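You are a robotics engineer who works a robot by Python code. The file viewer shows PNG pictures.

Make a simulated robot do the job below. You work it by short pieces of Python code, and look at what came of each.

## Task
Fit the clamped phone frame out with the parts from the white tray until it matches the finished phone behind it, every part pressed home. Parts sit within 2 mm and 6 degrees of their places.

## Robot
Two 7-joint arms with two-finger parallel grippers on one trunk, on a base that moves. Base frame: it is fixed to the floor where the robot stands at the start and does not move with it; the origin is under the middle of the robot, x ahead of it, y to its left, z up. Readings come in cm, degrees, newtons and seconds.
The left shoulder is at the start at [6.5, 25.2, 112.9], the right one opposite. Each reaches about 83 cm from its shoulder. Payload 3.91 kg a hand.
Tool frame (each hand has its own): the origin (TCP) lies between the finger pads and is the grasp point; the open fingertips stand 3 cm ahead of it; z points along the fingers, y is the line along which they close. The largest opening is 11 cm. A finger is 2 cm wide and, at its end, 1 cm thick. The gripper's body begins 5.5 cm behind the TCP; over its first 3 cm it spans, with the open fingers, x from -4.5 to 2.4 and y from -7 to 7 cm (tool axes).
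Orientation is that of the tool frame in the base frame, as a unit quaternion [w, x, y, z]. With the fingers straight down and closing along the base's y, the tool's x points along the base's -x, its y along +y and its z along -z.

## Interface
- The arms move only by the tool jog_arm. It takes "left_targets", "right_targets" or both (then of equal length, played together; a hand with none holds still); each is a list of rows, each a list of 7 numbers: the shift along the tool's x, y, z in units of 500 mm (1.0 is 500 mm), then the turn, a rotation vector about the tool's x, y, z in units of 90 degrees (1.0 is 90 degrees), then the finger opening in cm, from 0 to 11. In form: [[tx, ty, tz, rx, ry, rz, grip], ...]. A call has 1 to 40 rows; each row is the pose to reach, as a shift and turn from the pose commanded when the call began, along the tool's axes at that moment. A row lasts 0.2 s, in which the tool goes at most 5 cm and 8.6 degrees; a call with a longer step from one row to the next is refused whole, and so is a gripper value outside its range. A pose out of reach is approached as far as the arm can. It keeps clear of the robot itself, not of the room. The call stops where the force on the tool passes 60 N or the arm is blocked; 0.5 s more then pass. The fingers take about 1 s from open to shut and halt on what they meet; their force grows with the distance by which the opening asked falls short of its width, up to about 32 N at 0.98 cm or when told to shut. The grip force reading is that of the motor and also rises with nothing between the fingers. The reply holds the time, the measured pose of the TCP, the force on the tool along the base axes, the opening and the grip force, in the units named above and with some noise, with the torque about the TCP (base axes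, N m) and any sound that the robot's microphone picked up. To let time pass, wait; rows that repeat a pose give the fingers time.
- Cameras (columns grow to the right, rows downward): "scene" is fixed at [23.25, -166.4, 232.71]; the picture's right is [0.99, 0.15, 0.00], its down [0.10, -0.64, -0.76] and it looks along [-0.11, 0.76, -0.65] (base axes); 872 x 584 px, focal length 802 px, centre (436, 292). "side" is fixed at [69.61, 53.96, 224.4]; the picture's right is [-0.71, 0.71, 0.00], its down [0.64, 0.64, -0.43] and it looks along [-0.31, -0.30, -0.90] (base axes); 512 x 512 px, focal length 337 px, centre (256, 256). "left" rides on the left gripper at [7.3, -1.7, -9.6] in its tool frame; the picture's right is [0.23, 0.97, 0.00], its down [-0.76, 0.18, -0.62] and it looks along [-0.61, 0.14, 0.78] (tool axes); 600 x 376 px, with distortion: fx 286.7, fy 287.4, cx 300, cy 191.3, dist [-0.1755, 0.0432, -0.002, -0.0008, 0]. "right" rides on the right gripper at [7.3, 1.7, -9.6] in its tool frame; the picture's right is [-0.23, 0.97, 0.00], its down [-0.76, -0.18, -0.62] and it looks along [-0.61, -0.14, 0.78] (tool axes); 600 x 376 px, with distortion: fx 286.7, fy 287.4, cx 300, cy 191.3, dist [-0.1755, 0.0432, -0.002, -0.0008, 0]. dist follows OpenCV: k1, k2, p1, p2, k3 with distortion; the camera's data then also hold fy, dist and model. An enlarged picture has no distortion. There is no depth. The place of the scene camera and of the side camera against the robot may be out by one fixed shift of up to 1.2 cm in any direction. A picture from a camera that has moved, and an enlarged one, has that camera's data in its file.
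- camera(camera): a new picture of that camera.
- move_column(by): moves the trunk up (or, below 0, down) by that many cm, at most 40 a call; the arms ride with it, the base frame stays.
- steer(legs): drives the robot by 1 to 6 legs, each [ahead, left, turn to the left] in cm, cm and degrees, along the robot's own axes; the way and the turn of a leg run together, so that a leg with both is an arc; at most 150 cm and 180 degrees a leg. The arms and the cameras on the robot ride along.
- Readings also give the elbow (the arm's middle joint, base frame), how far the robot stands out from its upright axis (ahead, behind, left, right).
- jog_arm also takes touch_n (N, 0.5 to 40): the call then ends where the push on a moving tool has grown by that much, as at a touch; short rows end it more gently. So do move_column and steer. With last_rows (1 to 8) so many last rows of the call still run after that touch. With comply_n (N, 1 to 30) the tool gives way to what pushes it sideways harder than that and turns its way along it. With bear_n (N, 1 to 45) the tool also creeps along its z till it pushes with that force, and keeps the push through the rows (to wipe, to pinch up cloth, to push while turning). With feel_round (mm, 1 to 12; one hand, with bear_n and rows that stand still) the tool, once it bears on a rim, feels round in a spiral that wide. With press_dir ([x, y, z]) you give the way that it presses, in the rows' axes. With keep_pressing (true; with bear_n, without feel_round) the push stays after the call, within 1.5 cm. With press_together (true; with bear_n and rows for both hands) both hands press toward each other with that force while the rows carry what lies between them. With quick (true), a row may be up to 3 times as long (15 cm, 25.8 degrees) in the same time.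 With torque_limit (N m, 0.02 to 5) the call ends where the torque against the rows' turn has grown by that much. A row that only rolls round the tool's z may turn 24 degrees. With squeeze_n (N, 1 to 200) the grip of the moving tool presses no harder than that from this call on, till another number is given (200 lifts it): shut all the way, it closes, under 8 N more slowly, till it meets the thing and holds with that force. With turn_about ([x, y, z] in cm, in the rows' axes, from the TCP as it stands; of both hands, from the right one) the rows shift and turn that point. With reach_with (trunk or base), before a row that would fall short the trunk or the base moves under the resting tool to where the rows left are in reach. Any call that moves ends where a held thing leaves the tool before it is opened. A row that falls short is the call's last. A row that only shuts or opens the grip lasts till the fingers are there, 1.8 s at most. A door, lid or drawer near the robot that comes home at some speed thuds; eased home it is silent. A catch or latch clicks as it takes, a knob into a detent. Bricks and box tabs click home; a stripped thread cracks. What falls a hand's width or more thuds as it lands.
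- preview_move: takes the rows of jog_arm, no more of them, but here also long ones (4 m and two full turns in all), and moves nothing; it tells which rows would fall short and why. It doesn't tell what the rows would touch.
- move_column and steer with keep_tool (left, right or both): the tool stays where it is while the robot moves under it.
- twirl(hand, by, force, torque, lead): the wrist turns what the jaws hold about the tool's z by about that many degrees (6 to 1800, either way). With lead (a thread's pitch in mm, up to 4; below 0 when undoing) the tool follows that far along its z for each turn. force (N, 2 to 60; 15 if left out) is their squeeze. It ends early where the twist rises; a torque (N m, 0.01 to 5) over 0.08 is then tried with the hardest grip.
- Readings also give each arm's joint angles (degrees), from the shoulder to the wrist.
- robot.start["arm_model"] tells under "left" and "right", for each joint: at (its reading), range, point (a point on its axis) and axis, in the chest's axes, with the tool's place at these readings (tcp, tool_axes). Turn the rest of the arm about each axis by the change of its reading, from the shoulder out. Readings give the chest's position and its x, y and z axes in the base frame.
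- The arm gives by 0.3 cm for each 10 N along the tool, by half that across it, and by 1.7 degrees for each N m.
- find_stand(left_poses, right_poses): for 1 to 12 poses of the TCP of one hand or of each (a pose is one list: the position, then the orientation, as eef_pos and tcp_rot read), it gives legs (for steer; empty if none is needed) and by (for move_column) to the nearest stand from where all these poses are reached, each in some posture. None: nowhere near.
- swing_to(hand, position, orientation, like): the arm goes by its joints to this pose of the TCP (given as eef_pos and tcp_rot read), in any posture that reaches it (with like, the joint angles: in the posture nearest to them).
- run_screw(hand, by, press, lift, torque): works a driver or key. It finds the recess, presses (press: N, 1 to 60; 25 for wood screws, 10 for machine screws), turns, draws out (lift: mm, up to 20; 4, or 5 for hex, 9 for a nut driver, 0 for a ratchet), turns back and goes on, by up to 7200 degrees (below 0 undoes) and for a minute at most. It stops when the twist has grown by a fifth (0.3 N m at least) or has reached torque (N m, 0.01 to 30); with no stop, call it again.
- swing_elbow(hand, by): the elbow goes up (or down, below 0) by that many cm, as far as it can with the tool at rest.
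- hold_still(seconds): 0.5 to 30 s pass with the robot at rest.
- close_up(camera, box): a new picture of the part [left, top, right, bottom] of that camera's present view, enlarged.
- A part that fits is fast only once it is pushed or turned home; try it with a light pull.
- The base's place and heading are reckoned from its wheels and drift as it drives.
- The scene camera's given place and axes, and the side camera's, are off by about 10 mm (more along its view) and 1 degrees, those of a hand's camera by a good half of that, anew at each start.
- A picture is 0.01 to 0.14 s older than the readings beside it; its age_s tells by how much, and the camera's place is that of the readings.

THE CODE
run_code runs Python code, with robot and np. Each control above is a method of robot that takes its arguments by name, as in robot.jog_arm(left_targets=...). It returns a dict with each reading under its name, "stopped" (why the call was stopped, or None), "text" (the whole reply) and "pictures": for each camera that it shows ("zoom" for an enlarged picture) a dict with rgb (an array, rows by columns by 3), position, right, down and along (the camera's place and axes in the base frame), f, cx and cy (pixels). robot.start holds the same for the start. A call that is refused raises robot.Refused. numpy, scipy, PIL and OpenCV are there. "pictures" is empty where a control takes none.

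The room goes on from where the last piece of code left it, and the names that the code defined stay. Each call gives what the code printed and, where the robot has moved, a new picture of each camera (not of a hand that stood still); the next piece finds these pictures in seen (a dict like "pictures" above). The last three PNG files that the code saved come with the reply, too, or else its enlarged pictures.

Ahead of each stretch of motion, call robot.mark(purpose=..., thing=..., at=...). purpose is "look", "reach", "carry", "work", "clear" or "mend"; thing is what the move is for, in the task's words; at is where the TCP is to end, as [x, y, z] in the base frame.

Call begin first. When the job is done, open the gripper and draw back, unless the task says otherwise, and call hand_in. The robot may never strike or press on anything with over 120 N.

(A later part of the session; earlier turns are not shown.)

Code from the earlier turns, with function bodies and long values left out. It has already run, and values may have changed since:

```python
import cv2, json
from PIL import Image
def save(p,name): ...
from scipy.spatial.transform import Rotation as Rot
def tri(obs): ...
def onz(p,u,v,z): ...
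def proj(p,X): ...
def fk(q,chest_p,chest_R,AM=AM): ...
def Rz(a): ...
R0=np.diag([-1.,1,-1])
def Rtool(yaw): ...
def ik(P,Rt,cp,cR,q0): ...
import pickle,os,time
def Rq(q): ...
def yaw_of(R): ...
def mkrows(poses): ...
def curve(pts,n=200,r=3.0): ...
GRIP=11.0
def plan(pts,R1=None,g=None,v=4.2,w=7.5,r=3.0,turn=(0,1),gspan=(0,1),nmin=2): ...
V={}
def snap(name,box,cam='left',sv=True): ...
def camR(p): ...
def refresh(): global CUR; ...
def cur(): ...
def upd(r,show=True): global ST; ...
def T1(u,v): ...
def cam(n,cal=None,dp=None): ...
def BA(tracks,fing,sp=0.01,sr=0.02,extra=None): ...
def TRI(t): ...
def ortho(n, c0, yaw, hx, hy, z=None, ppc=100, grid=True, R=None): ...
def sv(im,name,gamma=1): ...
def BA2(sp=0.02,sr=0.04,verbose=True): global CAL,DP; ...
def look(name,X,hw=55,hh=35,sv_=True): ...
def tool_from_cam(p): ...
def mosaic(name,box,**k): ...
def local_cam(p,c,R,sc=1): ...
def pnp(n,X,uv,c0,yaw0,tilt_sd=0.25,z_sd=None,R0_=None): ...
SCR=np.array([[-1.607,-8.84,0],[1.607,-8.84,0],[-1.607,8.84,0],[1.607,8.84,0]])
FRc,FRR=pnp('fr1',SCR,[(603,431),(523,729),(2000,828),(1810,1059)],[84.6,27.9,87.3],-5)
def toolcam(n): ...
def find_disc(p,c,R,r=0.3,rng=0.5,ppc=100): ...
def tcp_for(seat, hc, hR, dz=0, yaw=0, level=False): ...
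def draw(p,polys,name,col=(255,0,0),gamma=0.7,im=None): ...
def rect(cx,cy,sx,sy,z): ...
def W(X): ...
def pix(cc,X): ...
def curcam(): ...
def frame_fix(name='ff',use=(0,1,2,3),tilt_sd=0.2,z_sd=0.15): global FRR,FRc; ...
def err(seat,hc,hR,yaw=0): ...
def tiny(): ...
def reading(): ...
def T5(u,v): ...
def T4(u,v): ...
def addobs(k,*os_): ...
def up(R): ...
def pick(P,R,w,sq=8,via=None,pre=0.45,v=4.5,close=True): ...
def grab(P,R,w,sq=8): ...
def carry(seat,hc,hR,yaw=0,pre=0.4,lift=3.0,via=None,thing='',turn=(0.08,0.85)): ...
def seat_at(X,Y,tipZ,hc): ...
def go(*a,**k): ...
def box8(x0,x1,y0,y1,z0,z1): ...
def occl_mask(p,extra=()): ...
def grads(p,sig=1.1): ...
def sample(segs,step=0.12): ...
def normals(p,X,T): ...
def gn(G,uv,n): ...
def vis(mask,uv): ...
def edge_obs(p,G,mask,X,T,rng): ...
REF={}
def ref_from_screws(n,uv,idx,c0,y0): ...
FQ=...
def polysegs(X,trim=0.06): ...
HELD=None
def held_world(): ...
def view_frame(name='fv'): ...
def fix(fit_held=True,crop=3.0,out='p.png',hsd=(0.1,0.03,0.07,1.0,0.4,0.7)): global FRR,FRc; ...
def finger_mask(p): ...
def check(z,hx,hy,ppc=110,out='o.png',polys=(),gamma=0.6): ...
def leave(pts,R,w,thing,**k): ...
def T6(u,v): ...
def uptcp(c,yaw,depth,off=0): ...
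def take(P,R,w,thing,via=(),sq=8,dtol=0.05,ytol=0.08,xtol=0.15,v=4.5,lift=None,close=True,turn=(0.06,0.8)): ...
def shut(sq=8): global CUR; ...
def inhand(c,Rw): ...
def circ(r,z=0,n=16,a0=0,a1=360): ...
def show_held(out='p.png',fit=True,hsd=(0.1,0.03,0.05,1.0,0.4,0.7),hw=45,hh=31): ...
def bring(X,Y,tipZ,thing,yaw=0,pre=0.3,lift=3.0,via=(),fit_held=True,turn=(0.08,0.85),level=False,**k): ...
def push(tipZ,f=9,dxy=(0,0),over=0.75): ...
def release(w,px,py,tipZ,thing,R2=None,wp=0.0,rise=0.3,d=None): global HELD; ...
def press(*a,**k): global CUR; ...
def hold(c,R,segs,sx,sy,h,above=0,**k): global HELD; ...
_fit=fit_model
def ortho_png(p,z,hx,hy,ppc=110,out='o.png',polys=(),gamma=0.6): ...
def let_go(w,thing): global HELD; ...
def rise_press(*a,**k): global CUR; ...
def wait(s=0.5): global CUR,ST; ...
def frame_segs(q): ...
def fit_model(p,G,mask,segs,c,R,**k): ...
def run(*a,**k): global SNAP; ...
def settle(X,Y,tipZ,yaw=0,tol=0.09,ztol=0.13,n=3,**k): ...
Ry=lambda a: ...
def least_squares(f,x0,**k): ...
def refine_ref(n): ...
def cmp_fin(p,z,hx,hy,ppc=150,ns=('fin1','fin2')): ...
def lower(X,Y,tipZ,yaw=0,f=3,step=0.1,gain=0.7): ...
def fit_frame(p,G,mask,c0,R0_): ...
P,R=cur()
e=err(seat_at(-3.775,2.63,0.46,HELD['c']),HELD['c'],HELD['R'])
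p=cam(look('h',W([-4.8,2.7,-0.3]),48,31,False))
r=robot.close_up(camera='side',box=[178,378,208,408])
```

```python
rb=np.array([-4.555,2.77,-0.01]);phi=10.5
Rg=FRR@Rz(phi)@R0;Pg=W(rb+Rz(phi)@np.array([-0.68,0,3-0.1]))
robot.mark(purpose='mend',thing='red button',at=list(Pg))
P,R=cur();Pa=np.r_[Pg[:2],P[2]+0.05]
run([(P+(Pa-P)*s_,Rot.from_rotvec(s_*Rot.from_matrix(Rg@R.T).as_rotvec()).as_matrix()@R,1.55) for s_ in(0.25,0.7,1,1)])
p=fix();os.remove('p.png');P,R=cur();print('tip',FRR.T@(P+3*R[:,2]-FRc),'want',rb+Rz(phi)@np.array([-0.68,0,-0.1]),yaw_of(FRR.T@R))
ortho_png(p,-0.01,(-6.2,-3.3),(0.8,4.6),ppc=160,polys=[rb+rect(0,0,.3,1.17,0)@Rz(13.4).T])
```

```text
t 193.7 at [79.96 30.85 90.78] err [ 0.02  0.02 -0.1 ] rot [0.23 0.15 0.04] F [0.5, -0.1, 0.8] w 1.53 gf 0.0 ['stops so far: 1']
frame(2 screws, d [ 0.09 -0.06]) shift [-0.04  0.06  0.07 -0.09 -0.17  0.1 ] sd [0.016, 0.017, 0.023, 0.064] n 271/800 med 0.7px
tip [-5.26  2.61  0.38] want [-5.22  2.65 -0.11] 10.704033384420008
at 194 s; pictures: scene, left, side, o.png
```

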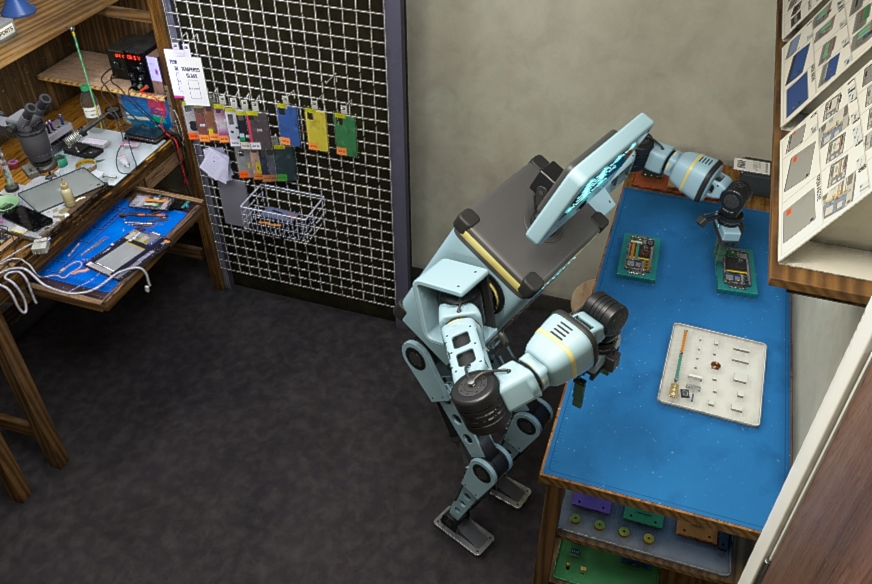

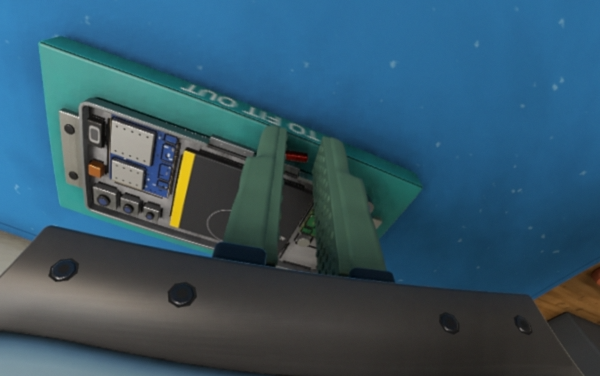

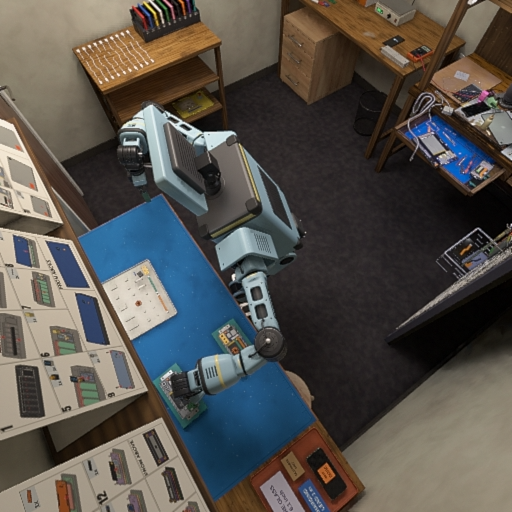

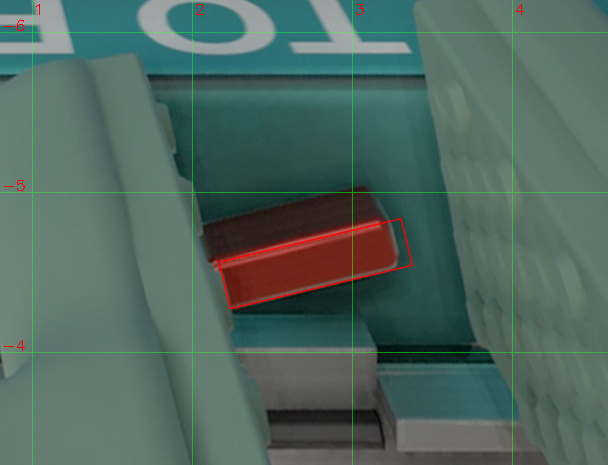

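```python
import inspect
P,R=cur()[:2] if isinstance(cur(),tuple) else (None,None)
print(cur())
print('GRIP',GRIP,'HELD',HELD,'rb',rb,'phi',phi)
```

```text
(array([79.96, 30.85, 90.78]), array([[-1.  , -0.09, -0.  ],
       [-0.09,  1.  ,  0.  ],
       [ 0.  ,  0.01, -1.  ]]))
GRIP 1.55 HELD None rb [-4.55  2.77 -0.01] phi 10.5
at 194 s; pictures: none, as the robot has not moved
```

```python
import dis,io
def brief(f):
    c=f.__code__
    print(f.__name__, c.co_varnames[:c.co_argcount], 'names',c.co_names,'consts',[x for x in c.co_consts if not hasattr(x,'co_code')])
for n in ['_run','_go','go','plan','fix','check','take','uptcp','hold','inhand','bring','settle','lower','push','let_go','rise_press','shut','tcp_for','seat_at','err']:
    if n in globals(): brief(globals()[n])
print(Pg,Rg,FRc,FRR)
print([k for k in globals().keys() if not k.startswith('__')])
```

```text
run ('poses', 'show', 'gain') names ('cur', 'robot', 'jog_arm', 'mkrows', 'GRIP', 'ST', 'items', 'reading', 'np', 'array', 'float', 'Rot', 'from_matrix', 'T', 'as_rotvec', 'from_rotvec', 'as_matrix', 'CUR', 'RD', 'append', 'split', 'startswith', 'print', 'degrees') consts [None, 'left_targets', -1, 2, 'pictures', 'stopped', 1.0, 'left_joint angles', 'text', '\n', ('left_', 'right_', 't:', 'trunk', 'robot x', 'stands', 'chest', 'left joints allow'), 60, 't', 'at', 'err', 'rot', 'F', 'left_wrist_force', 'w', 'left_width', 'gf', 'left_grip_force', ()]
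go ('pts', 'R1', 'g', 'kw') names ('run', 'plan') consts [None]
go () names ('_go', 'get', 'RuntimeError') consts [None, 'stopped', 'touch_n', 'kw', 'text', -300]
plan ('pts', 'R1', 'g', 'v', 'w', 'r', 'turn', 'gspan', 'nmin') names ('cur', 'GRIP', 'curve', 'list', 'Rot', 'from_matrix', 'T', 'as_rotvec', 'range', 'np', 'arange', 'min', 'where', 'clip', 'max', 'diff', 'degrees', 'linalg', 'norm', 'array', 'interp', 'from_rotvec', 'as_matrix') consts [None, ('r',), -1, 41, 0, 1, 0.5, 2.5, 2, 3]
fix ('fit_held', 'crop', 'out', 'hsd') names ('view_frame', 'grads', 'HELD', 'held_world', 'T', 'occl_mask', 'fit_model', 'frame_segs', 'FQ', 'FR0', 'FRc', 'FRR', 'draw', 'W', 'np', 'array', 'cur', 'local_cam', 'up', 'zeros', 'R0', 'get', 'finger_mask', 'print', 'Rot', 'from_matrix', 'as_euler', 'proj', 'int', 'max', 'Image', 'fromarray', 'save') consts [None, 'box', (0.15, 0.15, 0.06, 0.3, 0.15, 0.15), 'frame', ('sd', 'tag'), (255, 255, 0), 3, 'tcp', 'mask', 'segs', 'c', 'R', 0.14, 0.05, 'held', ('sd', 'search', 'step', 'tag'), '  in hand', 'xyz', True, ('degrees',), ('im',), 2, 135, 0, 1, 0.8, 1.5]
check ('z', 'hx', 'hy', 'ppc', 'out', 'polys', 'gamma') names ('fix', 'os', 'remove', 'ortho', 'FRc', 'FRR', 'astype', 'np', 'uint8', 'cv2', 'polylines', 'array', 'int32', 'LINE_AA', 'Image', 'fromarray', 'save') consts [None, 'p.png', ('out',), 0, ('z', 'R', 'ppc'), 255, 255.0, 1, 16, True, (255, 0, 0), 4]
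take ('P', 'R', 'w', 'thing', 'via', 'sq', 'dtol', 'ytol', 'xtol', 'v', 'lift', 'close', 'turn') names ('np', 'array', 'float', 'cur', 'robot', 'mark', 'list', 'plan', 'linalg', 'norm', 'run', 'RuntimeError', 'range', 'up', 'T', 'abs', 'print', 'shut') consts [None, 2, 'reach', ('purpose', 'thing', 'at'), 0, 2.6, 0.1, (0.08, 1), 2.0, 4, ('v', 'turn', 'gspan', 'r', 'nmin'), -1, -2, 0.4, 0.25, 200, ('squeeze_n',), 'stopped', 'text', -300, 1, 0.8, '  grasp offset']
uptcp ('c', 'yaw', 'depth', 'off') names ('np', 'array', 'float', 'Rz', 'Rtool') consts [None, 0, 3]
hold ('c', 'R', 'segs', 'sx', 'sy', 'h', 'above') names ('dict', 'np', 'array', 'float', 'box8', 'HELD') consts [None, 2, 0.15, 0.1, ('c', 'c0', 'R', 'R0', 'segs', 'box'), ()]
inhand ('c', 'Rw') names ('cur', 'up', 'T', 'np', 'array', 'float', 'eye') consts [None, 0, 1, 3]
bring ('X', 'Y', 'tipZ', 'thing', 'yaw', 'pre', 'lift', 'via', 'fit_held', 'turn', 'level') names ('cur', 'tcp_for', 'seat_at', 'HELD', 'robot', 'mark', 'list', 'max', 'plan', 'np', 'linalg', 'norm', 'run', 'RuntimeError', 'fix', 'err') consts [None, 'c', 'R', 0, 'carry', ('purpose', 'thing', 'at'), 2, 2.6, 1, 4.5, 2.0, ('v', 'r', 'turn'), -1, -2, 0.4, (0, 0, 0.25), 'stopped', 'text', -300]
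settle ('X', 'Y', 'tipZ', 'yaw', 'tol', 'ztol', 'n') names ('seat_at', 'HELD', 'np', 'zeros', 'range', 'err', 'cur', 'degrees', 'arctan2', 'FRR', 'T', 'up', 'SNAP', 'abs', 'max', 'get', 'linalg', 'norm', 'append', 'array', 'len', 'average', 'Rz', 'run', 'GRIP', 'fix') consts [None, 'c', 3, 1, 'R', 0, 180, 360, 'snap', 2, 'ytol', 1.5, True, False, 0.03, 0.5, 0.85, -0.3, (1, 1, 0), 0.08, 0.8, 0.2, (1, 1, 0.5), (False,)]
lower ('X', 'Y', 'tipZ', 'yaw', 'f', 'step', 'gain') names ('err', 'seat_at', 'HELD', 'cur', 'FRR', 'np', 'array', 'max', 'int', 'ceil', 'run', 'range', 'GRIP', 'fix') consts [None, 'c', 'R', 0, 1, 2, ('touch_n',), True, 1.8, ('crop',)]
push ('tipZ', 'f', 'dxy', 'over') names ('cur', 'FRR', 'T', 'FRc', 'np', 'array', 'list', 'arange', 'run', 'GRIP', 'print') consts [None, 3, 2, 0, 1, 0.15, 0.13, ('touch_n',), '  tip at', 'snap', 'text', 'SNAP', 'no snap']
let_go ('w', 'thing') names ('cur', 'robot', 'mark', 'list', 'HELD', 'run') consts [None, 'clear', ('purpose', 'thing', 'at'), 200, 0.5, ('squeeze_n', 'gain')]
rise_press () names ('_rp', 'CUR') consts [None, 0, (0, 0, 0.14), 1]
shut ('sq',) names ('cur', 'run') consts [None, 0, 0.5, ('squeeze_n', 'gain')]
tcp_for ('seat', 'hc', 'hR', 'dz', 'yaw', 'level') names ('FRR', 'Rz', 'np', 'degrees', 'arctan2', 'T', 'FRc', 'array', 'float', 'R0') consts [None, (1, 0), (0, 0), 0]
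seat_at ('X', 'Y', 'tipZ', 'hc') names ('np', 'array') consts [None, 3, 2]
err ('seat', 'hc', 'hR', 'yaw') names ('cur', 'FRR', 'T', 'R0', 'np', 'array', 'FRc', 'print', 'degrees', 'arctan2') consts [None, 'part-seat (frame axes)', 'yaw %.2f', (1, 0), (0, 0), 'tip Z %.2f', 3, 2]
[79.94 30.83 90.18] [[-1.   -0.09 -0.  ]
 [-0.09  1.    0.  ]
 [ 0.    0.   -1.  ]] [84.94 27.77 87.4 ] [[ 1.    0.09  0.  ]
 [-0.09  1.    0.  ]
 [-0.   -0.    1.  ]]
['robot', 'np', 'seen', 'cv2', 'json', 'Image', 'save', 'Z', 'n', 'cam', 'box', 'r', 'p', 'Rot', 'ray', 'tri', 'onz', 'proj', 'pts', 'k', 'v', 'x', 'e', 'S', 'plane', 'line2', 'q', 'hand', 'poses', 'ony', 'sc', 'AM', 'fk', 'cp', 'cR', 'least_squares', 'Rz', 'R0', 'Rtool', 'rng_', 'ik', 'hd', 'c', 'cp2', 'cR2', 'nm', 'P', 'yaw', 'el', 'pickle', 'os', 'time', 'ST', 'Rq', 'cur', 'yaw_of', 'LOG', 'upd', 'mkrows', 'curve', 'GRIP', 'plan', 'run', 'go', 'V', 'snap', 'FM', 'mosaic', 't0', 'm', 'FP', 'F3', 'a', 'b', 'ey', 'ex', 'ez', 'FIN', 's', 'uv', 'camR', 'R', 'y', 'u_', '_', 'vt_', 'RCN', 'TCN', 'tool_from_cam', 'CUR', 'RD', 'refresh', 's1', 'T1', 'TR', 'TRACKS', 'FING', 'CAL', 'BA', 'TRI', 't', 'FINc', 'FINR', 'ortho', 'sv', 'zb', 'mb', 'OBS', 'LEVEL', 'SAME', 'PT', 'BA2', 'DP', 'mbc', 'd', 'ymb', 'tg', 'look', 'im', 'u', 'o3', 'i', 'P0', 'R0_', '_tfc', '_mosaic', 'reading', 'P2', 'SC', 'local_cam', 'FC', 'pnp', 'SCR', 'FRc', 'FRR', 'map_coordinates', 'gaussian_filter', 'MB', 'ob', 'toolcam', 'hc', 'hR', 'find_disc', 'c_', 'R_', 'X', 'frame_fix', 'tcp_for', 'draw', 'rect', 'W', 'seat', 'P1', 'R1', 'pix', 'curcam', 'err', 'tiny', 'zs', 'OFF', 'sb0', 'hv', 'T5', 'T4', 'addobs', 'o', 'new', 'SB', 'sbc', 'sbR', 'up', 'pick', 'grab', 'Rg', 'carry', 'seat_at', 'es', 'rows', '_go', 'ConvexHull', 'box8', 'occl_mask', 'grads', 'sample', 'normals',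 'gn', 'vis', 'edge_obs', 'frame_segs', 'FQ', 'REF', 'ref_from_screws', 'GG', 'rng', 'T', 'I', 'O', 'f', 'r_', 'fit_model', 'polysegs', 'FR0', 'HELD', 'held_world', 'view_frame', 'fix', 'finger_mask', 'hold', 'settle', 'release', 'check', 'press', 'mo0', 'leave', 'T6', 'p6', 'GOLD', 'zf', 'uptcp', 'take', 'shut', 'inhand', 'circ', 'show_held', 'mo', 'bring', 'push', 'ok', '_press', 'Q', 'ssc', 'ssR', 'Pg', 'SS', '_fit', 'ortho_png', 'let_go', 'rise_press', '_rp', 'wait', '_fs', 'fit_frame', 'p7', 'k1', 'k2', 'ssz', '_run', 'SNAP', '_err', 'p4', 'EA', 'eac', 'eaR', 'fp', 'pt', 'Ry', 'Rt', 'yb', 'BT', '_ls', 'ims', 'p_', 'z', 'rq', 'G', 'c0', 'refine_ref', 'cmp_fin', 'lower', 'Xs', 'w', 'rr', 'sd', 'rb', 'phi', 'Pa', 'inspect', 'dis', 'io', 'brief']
at 194 s; pictures: none, as the robot has not moved
```

```python
p=fix(fit_held=False,crop=2.2)
P,R=cur()
tip=FRR.T@(P+R@np.array([0,0,3.0])-FRc)
print('tip',tip,'yaw',np.degrees(np.arctan2(*( (FRR.T@up(R))[1::-1,0]))))
print(type(p))
```

```text
frame(2 screws, d [ 0.09 -0.05]) shift [-0.04  0.05  0.07 -0.09 -0.17  0.09] sd [0.016, 0.017, 0.023, 0.064] n 271/800 med 0.7px
tip [-5.26  2.61  0.38] yaw 10.705226480298254
<class 'dict'>
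at 194 s; pictures: p.png
```

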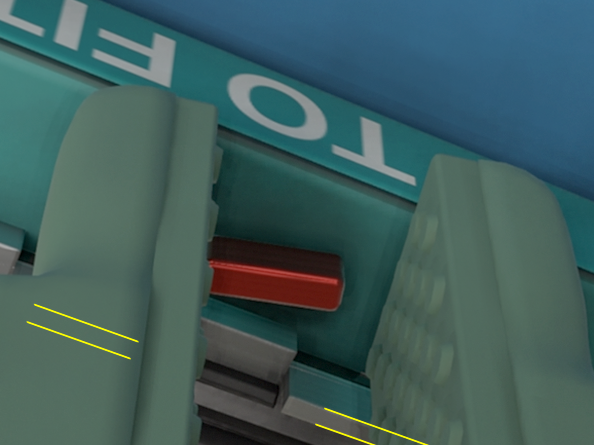

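```python
def boxw(c,sx,sy,h,yaw):
    Rr=Rz(yaw)
    top=[np.array(c)+Rr@np.array([a*sx/2,b*sy/2,0]) for a,b in [(-1,-1),(1,-1),(1,1),(-1,1)]]
    bot=[t-np.array([0,0,h]) for t in top]
    return top,bot
def show(p,polysF,cF,half=70,scale=5,out='q.png',gamma=0.7):
    uv=np.array(proj(p,W(np.array(cF,float)))).ravel()[:2]
    rgb=p['rgb'];H,Wd=rgb.shape[:2]
    x0=int(max(0,uv[0]-half*1.4));y0=int(max(0,uv[1]-half));x1=int(min(Wd,uv[0]+half*1.4));y1=int(min(H,uv[1]+half))
    im=(255*(rgb[y0:y1,x0:x1]/255.)**gamma).astype(np.uint8)
    im=cv2.resize(im,None,fx=scale,fy=scale,interpolation=cv2.INTER_CUBIC)
    for pl in polysF:
        q=np.array([np.array(proj(p,W(np.array(x,float)))).ravel()[:2] for x in pl])
        q=((q-[x0,y0])+0.5)*scale-0.5
        cv2.polylines(im,[(q*16).astype(np.int32)],True,(255,255,0),1,cv2.LINE_AA,4)
    Image.fromarray(im).save(out)
print(p['rgb'].shape,p['f'])
t_,b_=boxw([-4.555,2.72,-0.01],0.3,1.2,0.5,13.4)
show(p,[t_,b_],[-4.555,2.72,-0.2],half=200,scale=2)
```

```text
(1265, 2504, 3) 1720.0
at 194 s; pictures: q.png
```

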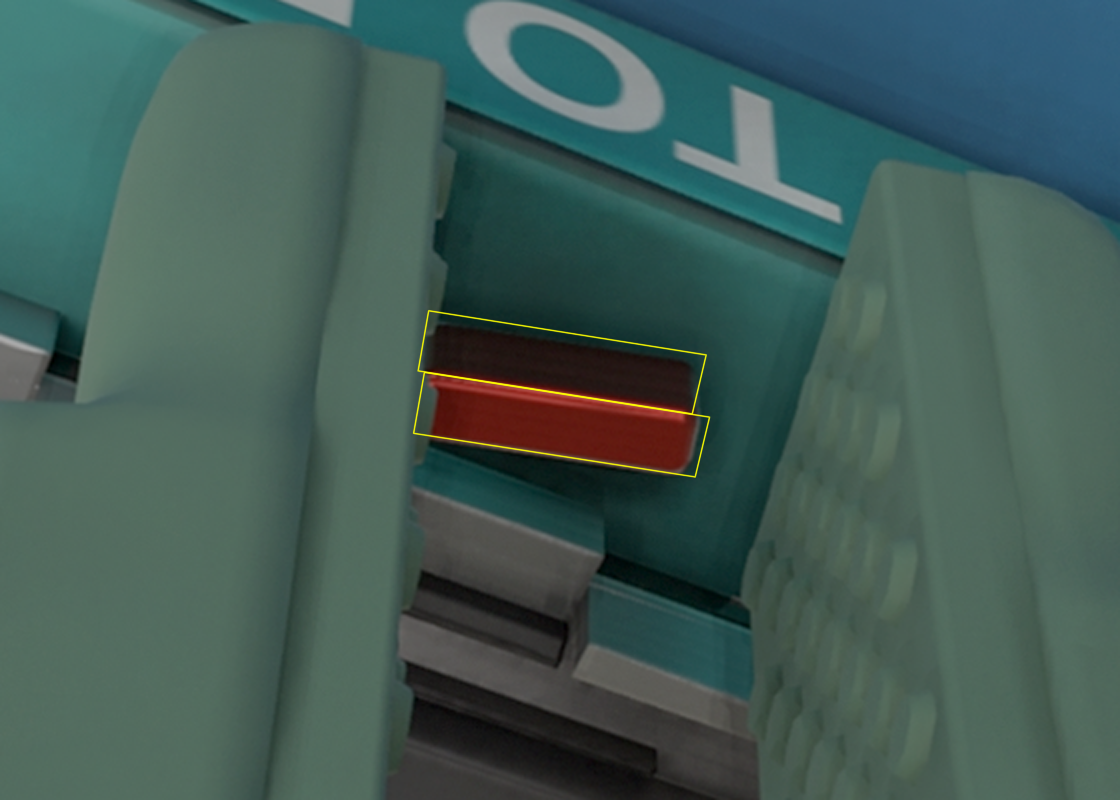

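```python
P,R=cur()
tip=FRR.T@(P+R@np.array([0,0,3.0])-FRc)
tg=np.array([-5.24,2.57,-0.11])
d=FRR@(tg-tip)
robot.mark(purpose='mend',thing='red button',at=list(P+d))
poses=[(P+d*np.array([1,1,f]),R,GRIP) for f in (0.3,0.6,0.85,1.0)]
r=run(poses,touch_n=3)
print(r['stopped'])
p=fix(fit_held=False,crop=2.2)
P,R=cur();print('tip',FRR.T@(P+R@np.array([0,0,3.0])-FRc))
t_,b_=boxw([-4.555,2.68,-0.01],0.3,1.2,0.5,13.4)
os.remove('p.png')
show(p,[t_,b_],[-4.555,2.72,-0.2],half=200,scale=2)
```

```text
t 194.7 at [79.87 30.91 90.46] err [-0.11  0.1   0.17] rot [-0.04 -0.05 -0.08] F [0.3, 0.1, -0.2] w 1.53 gf 0.1 ['stops so far: 1']
None
frame(2 screws, d [ 0.09 -0.02]) shift [-0.08  0.09  0.1  -0.12 -0.21  0.02] sd [0.016, 0.017, 0.022, 0.064] n 263/800 med 0.7px
tip [-5.33  2.6   0.04]
at 195 s; pictures: scene, left, side, q.png
```

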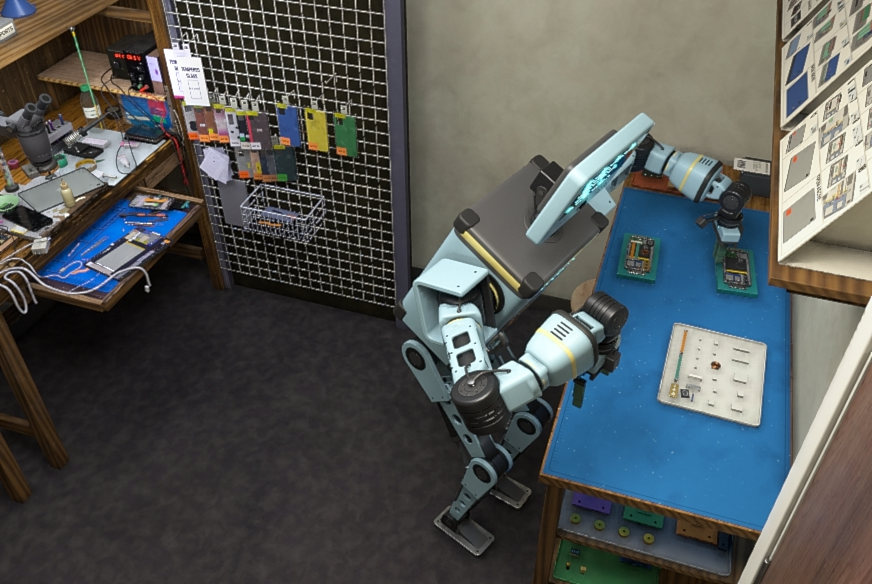

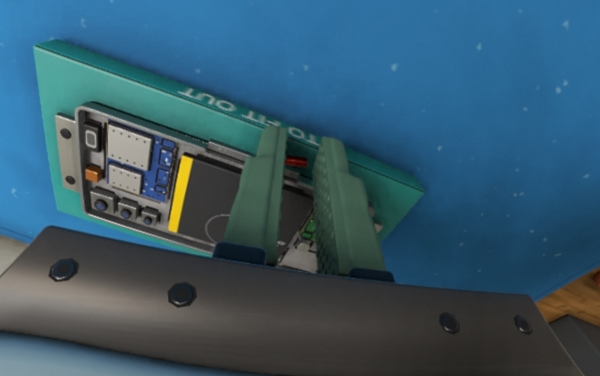

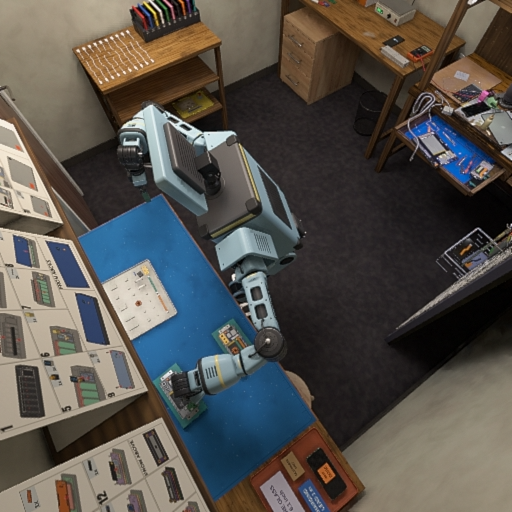

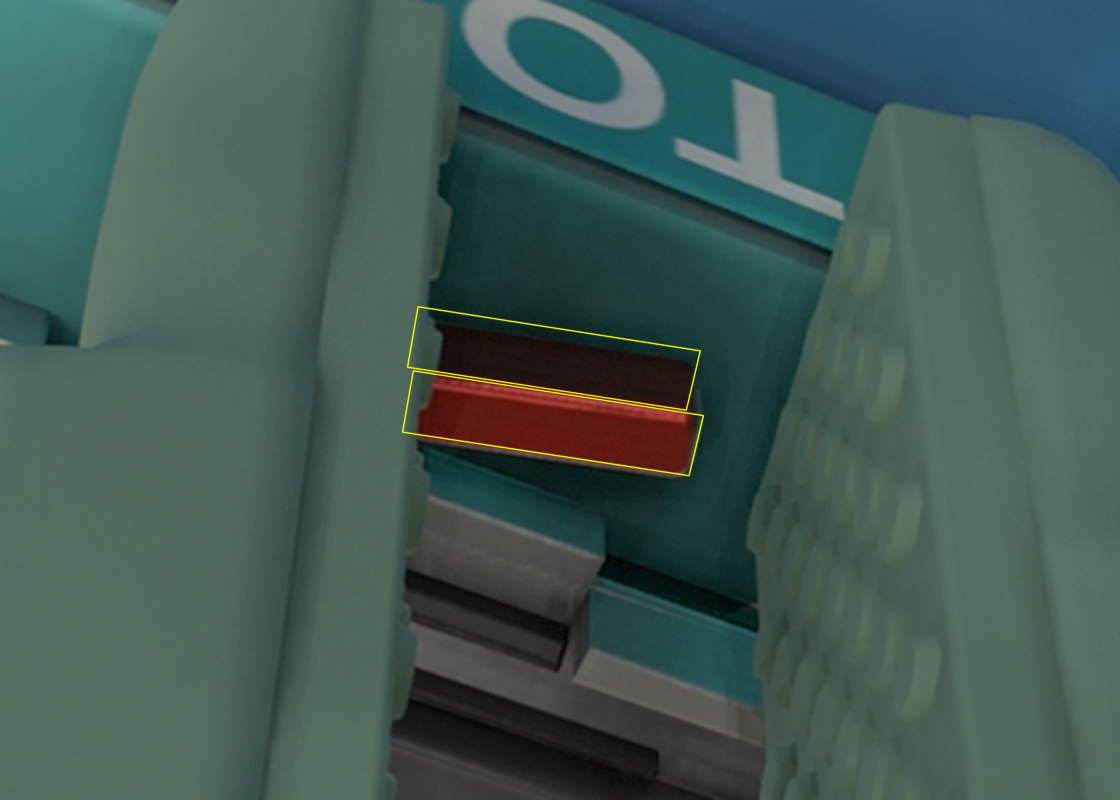

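```python
P,R=cur()
tip=FRR.T@(P+R@np.array([0,0,3.0])-FRc)
tg=np.array([-5.21,2.58,-0.14])
d=FRR@(tg-tip)
poses=[(P+d*f,R,GRIP) for f in (0.6,1.0)]
r=run(poses,touch_n=3)
print(r['stopped'])
p=fix(fit_held=False,crop=2.2)
P,R=cur();print('tip',FRR.T@(P+R@np.array([0,0,3.0])-FRc))
t_,b_=boxw([-4.555,2.68,-0.01],0.3,1.2,0.5,13.4)
os.remove('p.png')
show(p,[t_,b_],[-4.555,2.72,-0.2],half=200,scale=2)
```

```text
t 195.5 at [79.84 30.83 90.27] err [-0.14 -0.05 -0.01] rot [0.05 0.   0.02] F [-0.1, 0.1, 0.1] w 1.53 gf 0.1 ['stops so far: 1']
None
frame(2 screws, d [-0.    0.04]) shift [-0.03  0.04  0.06 -0.14 -0.16  0.06] sd [0.016, 0.017, 0.023, 0.064] n 258/800 med 0.6px
tip [-5.29  2.5  -0.11]
at 196 s; pictures: scene, side, q.png
```

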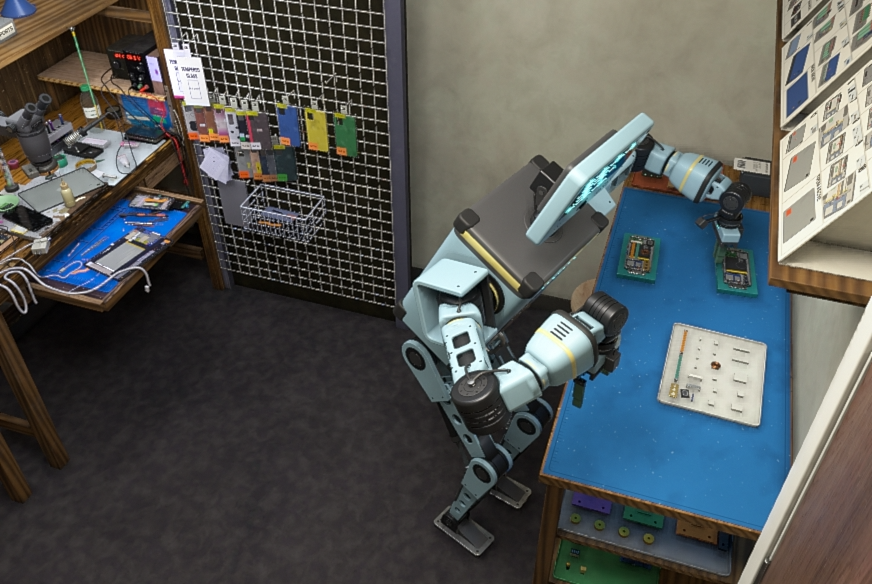

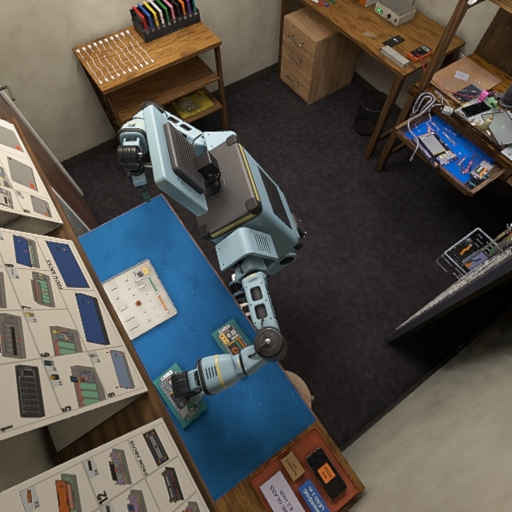

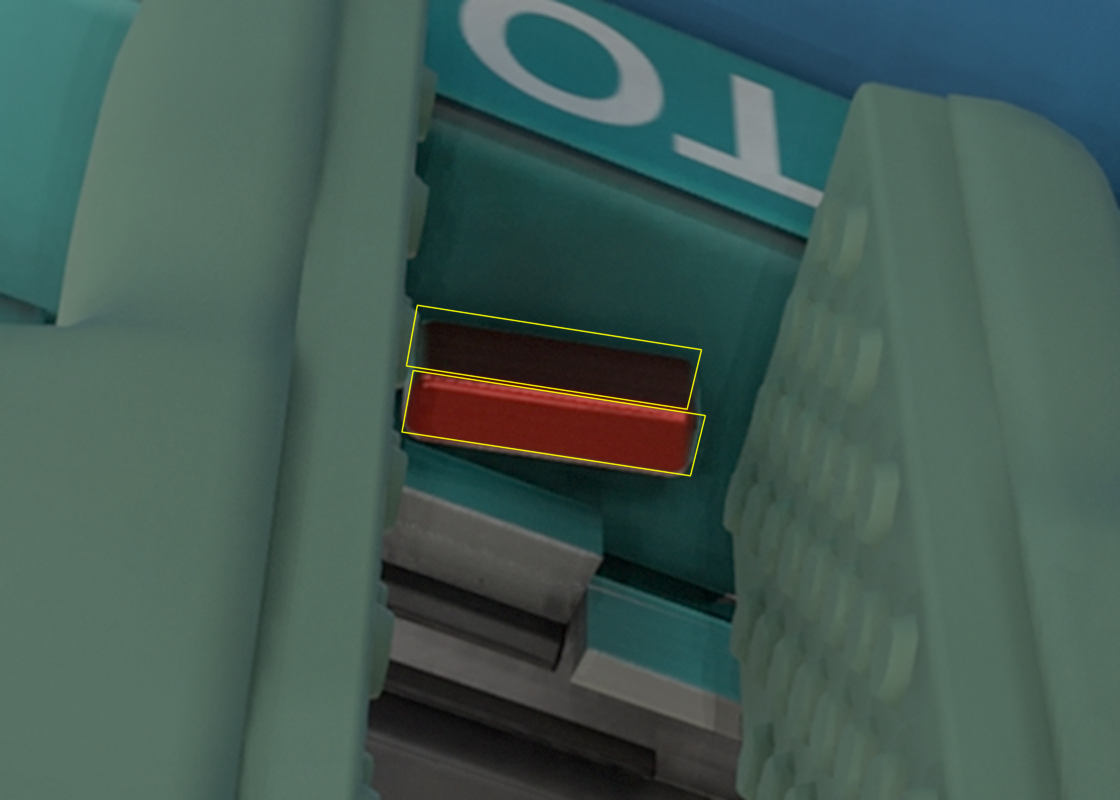

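```python
r=shut(8)
p=fix(fit_held=False,crop=2.2)
P,R=cur();print('tip',FRR.T@(P+R@np.array([0,0,3.0])-FRc))
os.remove('p.png')
t_,b_=boxw([-4.555,2.66,-0.01],0.3,1.2,0.5,11)
show(p,[t_,b_],[-4.555,2.72,-0.2],half=200,scale=2)
```

```text
t 196.3 at [79.84 30.82 90.27] err [-0.   -0.01 -0.  ] rot [ 0.    0.   -0.01] F [0.7, -0.4, -0.2] w 1.16 gf 9.4 ['stops so far: 1']
frame(2 screws, d [0.   0.04]) shift [-0.03  0.04  0.04 -0.09 -0.21  0.03] sd [0.017, 0.019, 0.028, 0.075] n 255/800 med 0.7px
tip [-5.3   2.5  -0.09]
at 196 s; pictures: scene, left, side, q.png
```

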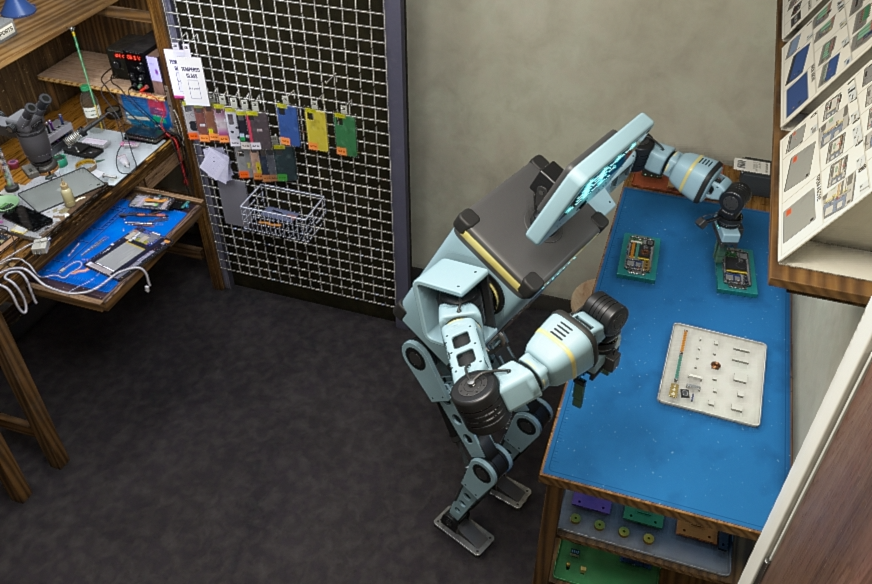

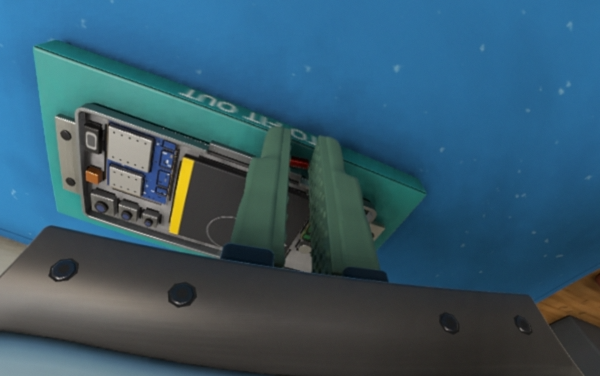

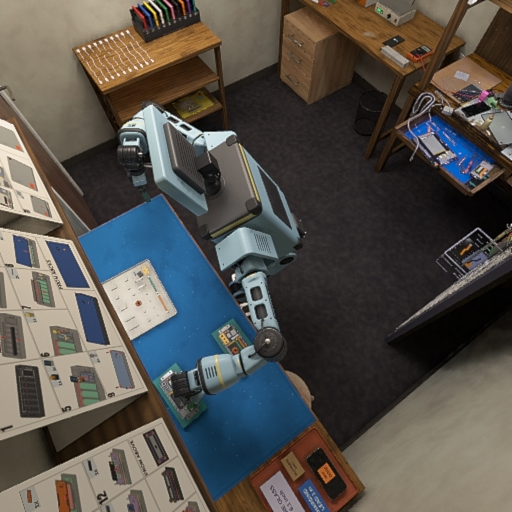

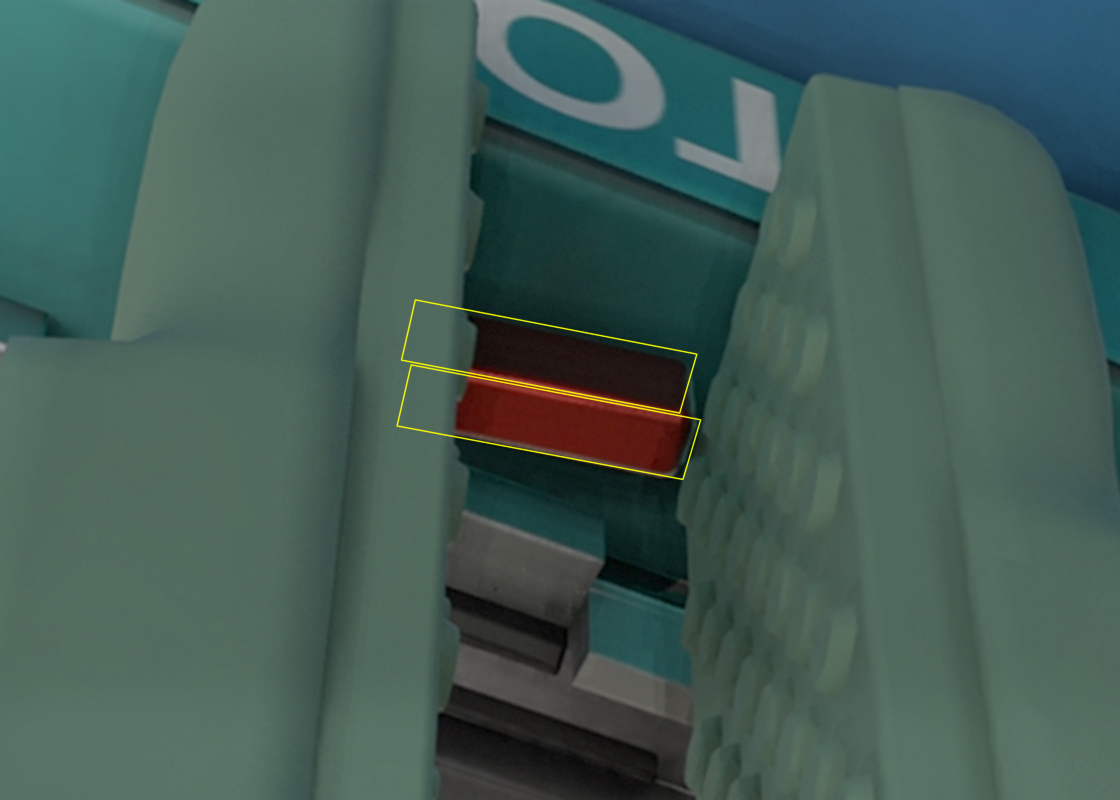

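```python
hold(*inhand(W(np.array([-4.55,2.645,-0.01])),None),polysegs(rect(0,0,0.28,1.14,0)),0.3,1.2,0.5,0,ytol=3,sd=(0.1,0.03,0.05,1.0,0.4,0.7))
print(HELD['c'],HELD.keys())
P,R=cur()
seat=seat_at(-3.80,2.63,0.85,HELD['c'])
out=tcp_for(seat,HELD['c'],HELD['R'],0,0)
print(seat,out)
```

```text
[ 0.76  0.   -2.92] dict_keys(['c', 'c0', 'R', 'R0', 'segs', 'box', 'ytol', 'sd'])
[-3.8   2.63  0.93] (array([80.58, 30.91, 91.21]), array([[-1.  ,  0.09, -0.  ],
       [ 0.09,  1.  , -0.  ],
       [ 0.  , -0.  , -1.  ]]))
at 196 s; pictures: none, as the robot has not moved
```

```python
P,R=cur();Pt,Rt_=out
robot.mark(purpose='carry',thing='red button',at=list(Pt))
mid=Rot.from_rotvec(0.5*Rot.from_matrix(Rt_@R.T).as_rotvec()).as_matrix()@R
poses=[(P+[0,0,0.4],R,GRIP),(P+[0.02,0,1.0],R,GRIP),((P+Pt)/2*[1,1,0]+[0,0,Pt[2]+0.5],mid,GRIP),(Pt+[0,0,0.3],Rt_,GRIP),(Pt,Rt_,GRIP)]
r=run(poses);print(r['stopped'])
p=fix(crop=2.0)
err(seat,HELD['c'],HELD['R'],0)
```

```text
t 197.6 at [80.66 30.84 91.29] err [ 0.09 -0.07  0.08] rot [-0.08  0.09  0.37] F [0.1, -0.2, -0.1] w 1.16 gf 9.6 ['stops so far: 1']
None
pnp [84.889, 27.789, 87.367, -5.282, 0.019, 0.018] res px [ 0.4  0.2 -0.4 -0.2 -0.  -0.2]
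held shift [ 0.01  0.01  0.   -0.04  0.01  0.14] sd [0.03, 0.01, 0.046, 0.787] n 32/46 med 0.4px
  in hand [ 0.78  0.01 -2.92] [ 0.01  0.14 -0.04]
part-seat (frame axes) [0.08 0.02 0.07] yaw 0.23 tip Z 0.92
at 198 s; pictures: scene, left, side, p.png
```

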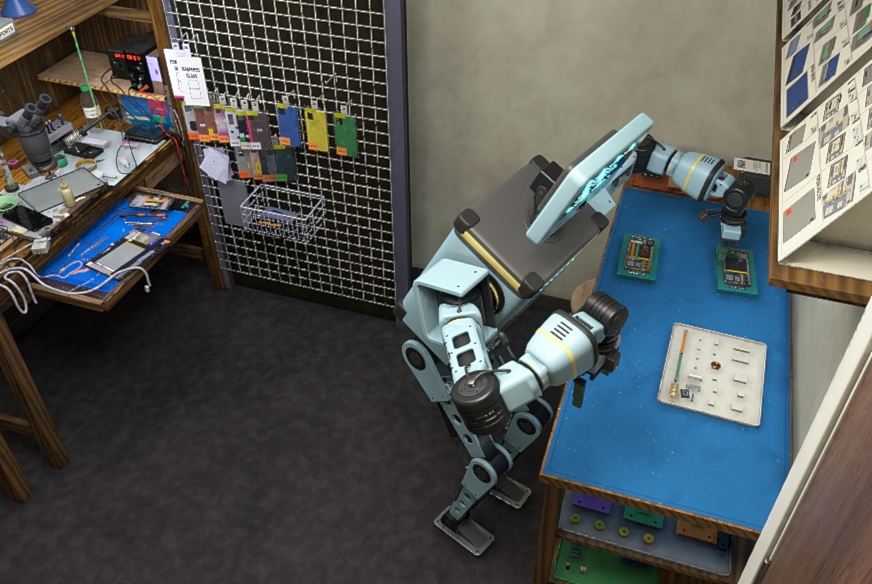

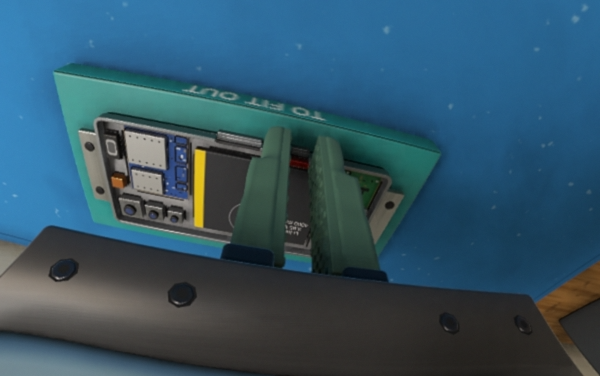

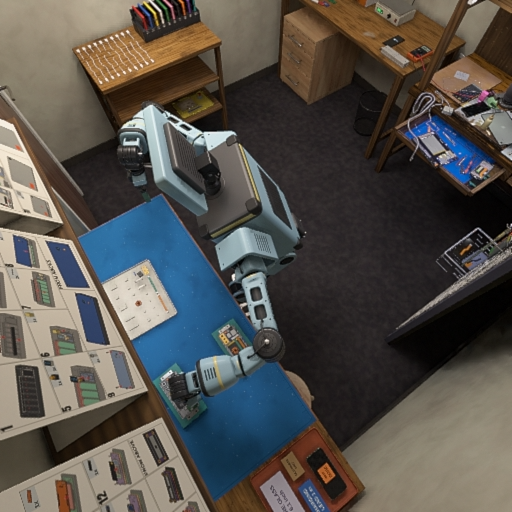

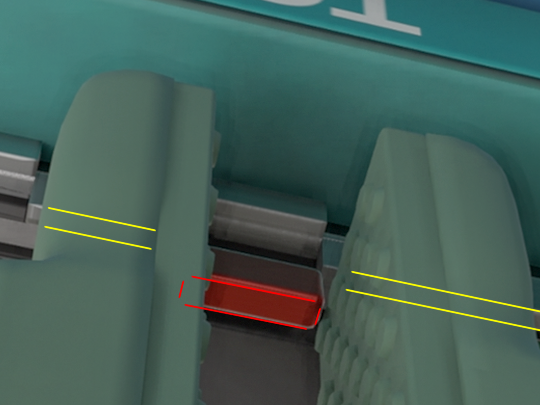

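```python
lower(-3.81,2.63,0.62,gain=0.9,step=0.15)
e=err(seat_at(-3.80,2.63,0.43,HELD['c']),HELD['c'],HELD['R'],0)
```

```text
part-seat (frame axes) [0.09 0.02 0.3 ] yaw 0.23 tip Z 0.92
t 198.5 at [80.53 30.68 90.87] err [-0.05 -0.15 -0.13] rot [-0.05 -0.01  0.14] F [-0.5, -0.4, -0.8] w 1.16 gf 9.5 ['stops so far: 1']
pnp [84.854, 27.663, 87.317, -5.208, -0.014, -0.001] res px [-0.3 -0.4  0.4  0.4 -0.1  0.1]
held shift [-0.04  0.01  0.01 -0.19  0.02 -0.24] sd [0.03, 0.012, 0.046, 0.828] n 32/46 med 1.0px
  in hand [ 0.72  0.01 -2.91] [ 0.02 -0.24 -0.19]
part-seat (frame axes) [-0.05 -0.02 -0.07] yaw 0.14 tip Z 0.55
part-seat (frame axes) [-0.06 -0.02  0.12] yaw 0.14 tip Z 0.55
at 199 s; pictures: scene, left, side, p.png
```

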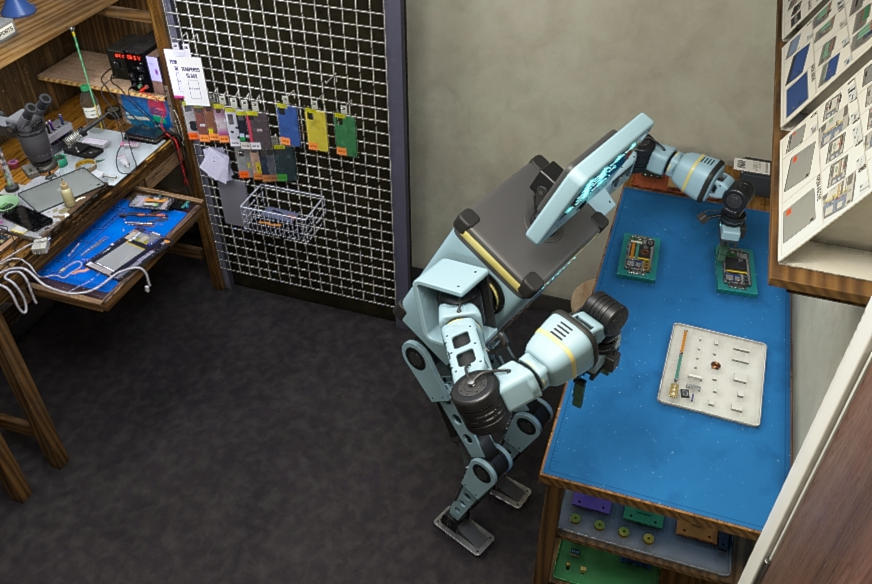

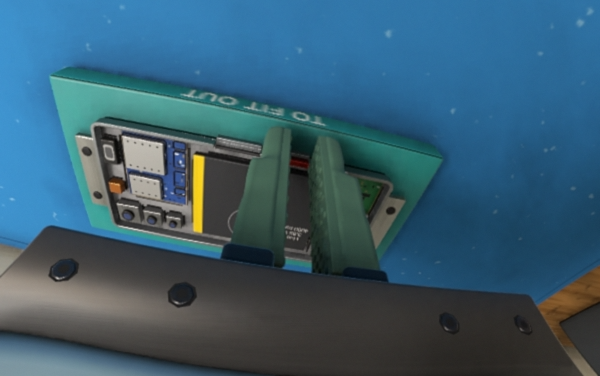

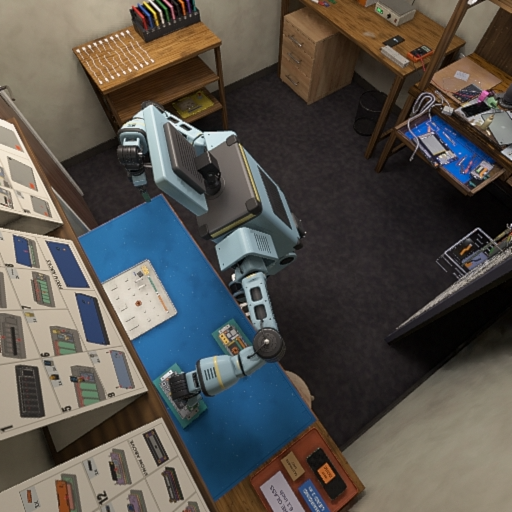

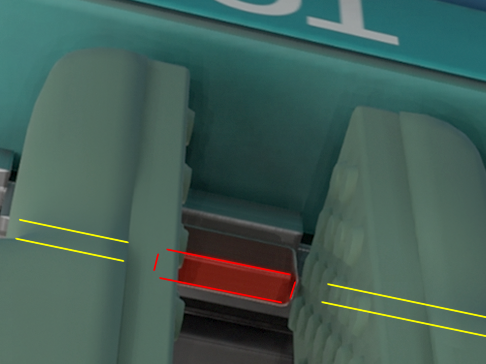

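```python
p=fix(fit_held=False,crop=1.8);os.remove('p.png')
P,R=cur()
for cx in (0.77,):
    c=FRR.T@(P+up(R)@np.array([cx,0.01,-2.92])-FRc);print(c)
t_,b_=boxw(c,0.3,1.2,0.5,0)
ledge=[(-3.98,2.0,-0.11),(-3.6,2.0,-0.11),(-3.6,3.27,-0.11),(-3.98,3.27,-0.11)]
show(p,[t_,b_,ledge],[-3.8,2.8,0.2],half=110,scale=4,out='q.png',gamma=0.5)
show(p,[],[-3.8,2.8,0.2],half=110,scale=4,out='q2.png',gamma=0.5)
```

```text
pnp [84.853, 27.665, 87.317, -5.202, -0.018, -0.003] res px [-0.4 -0.5  0.5  0.5 -0.1  0.1]
[-3.82  2.61  0.63]
at 199 s; pictures: q.png, q2.png
```

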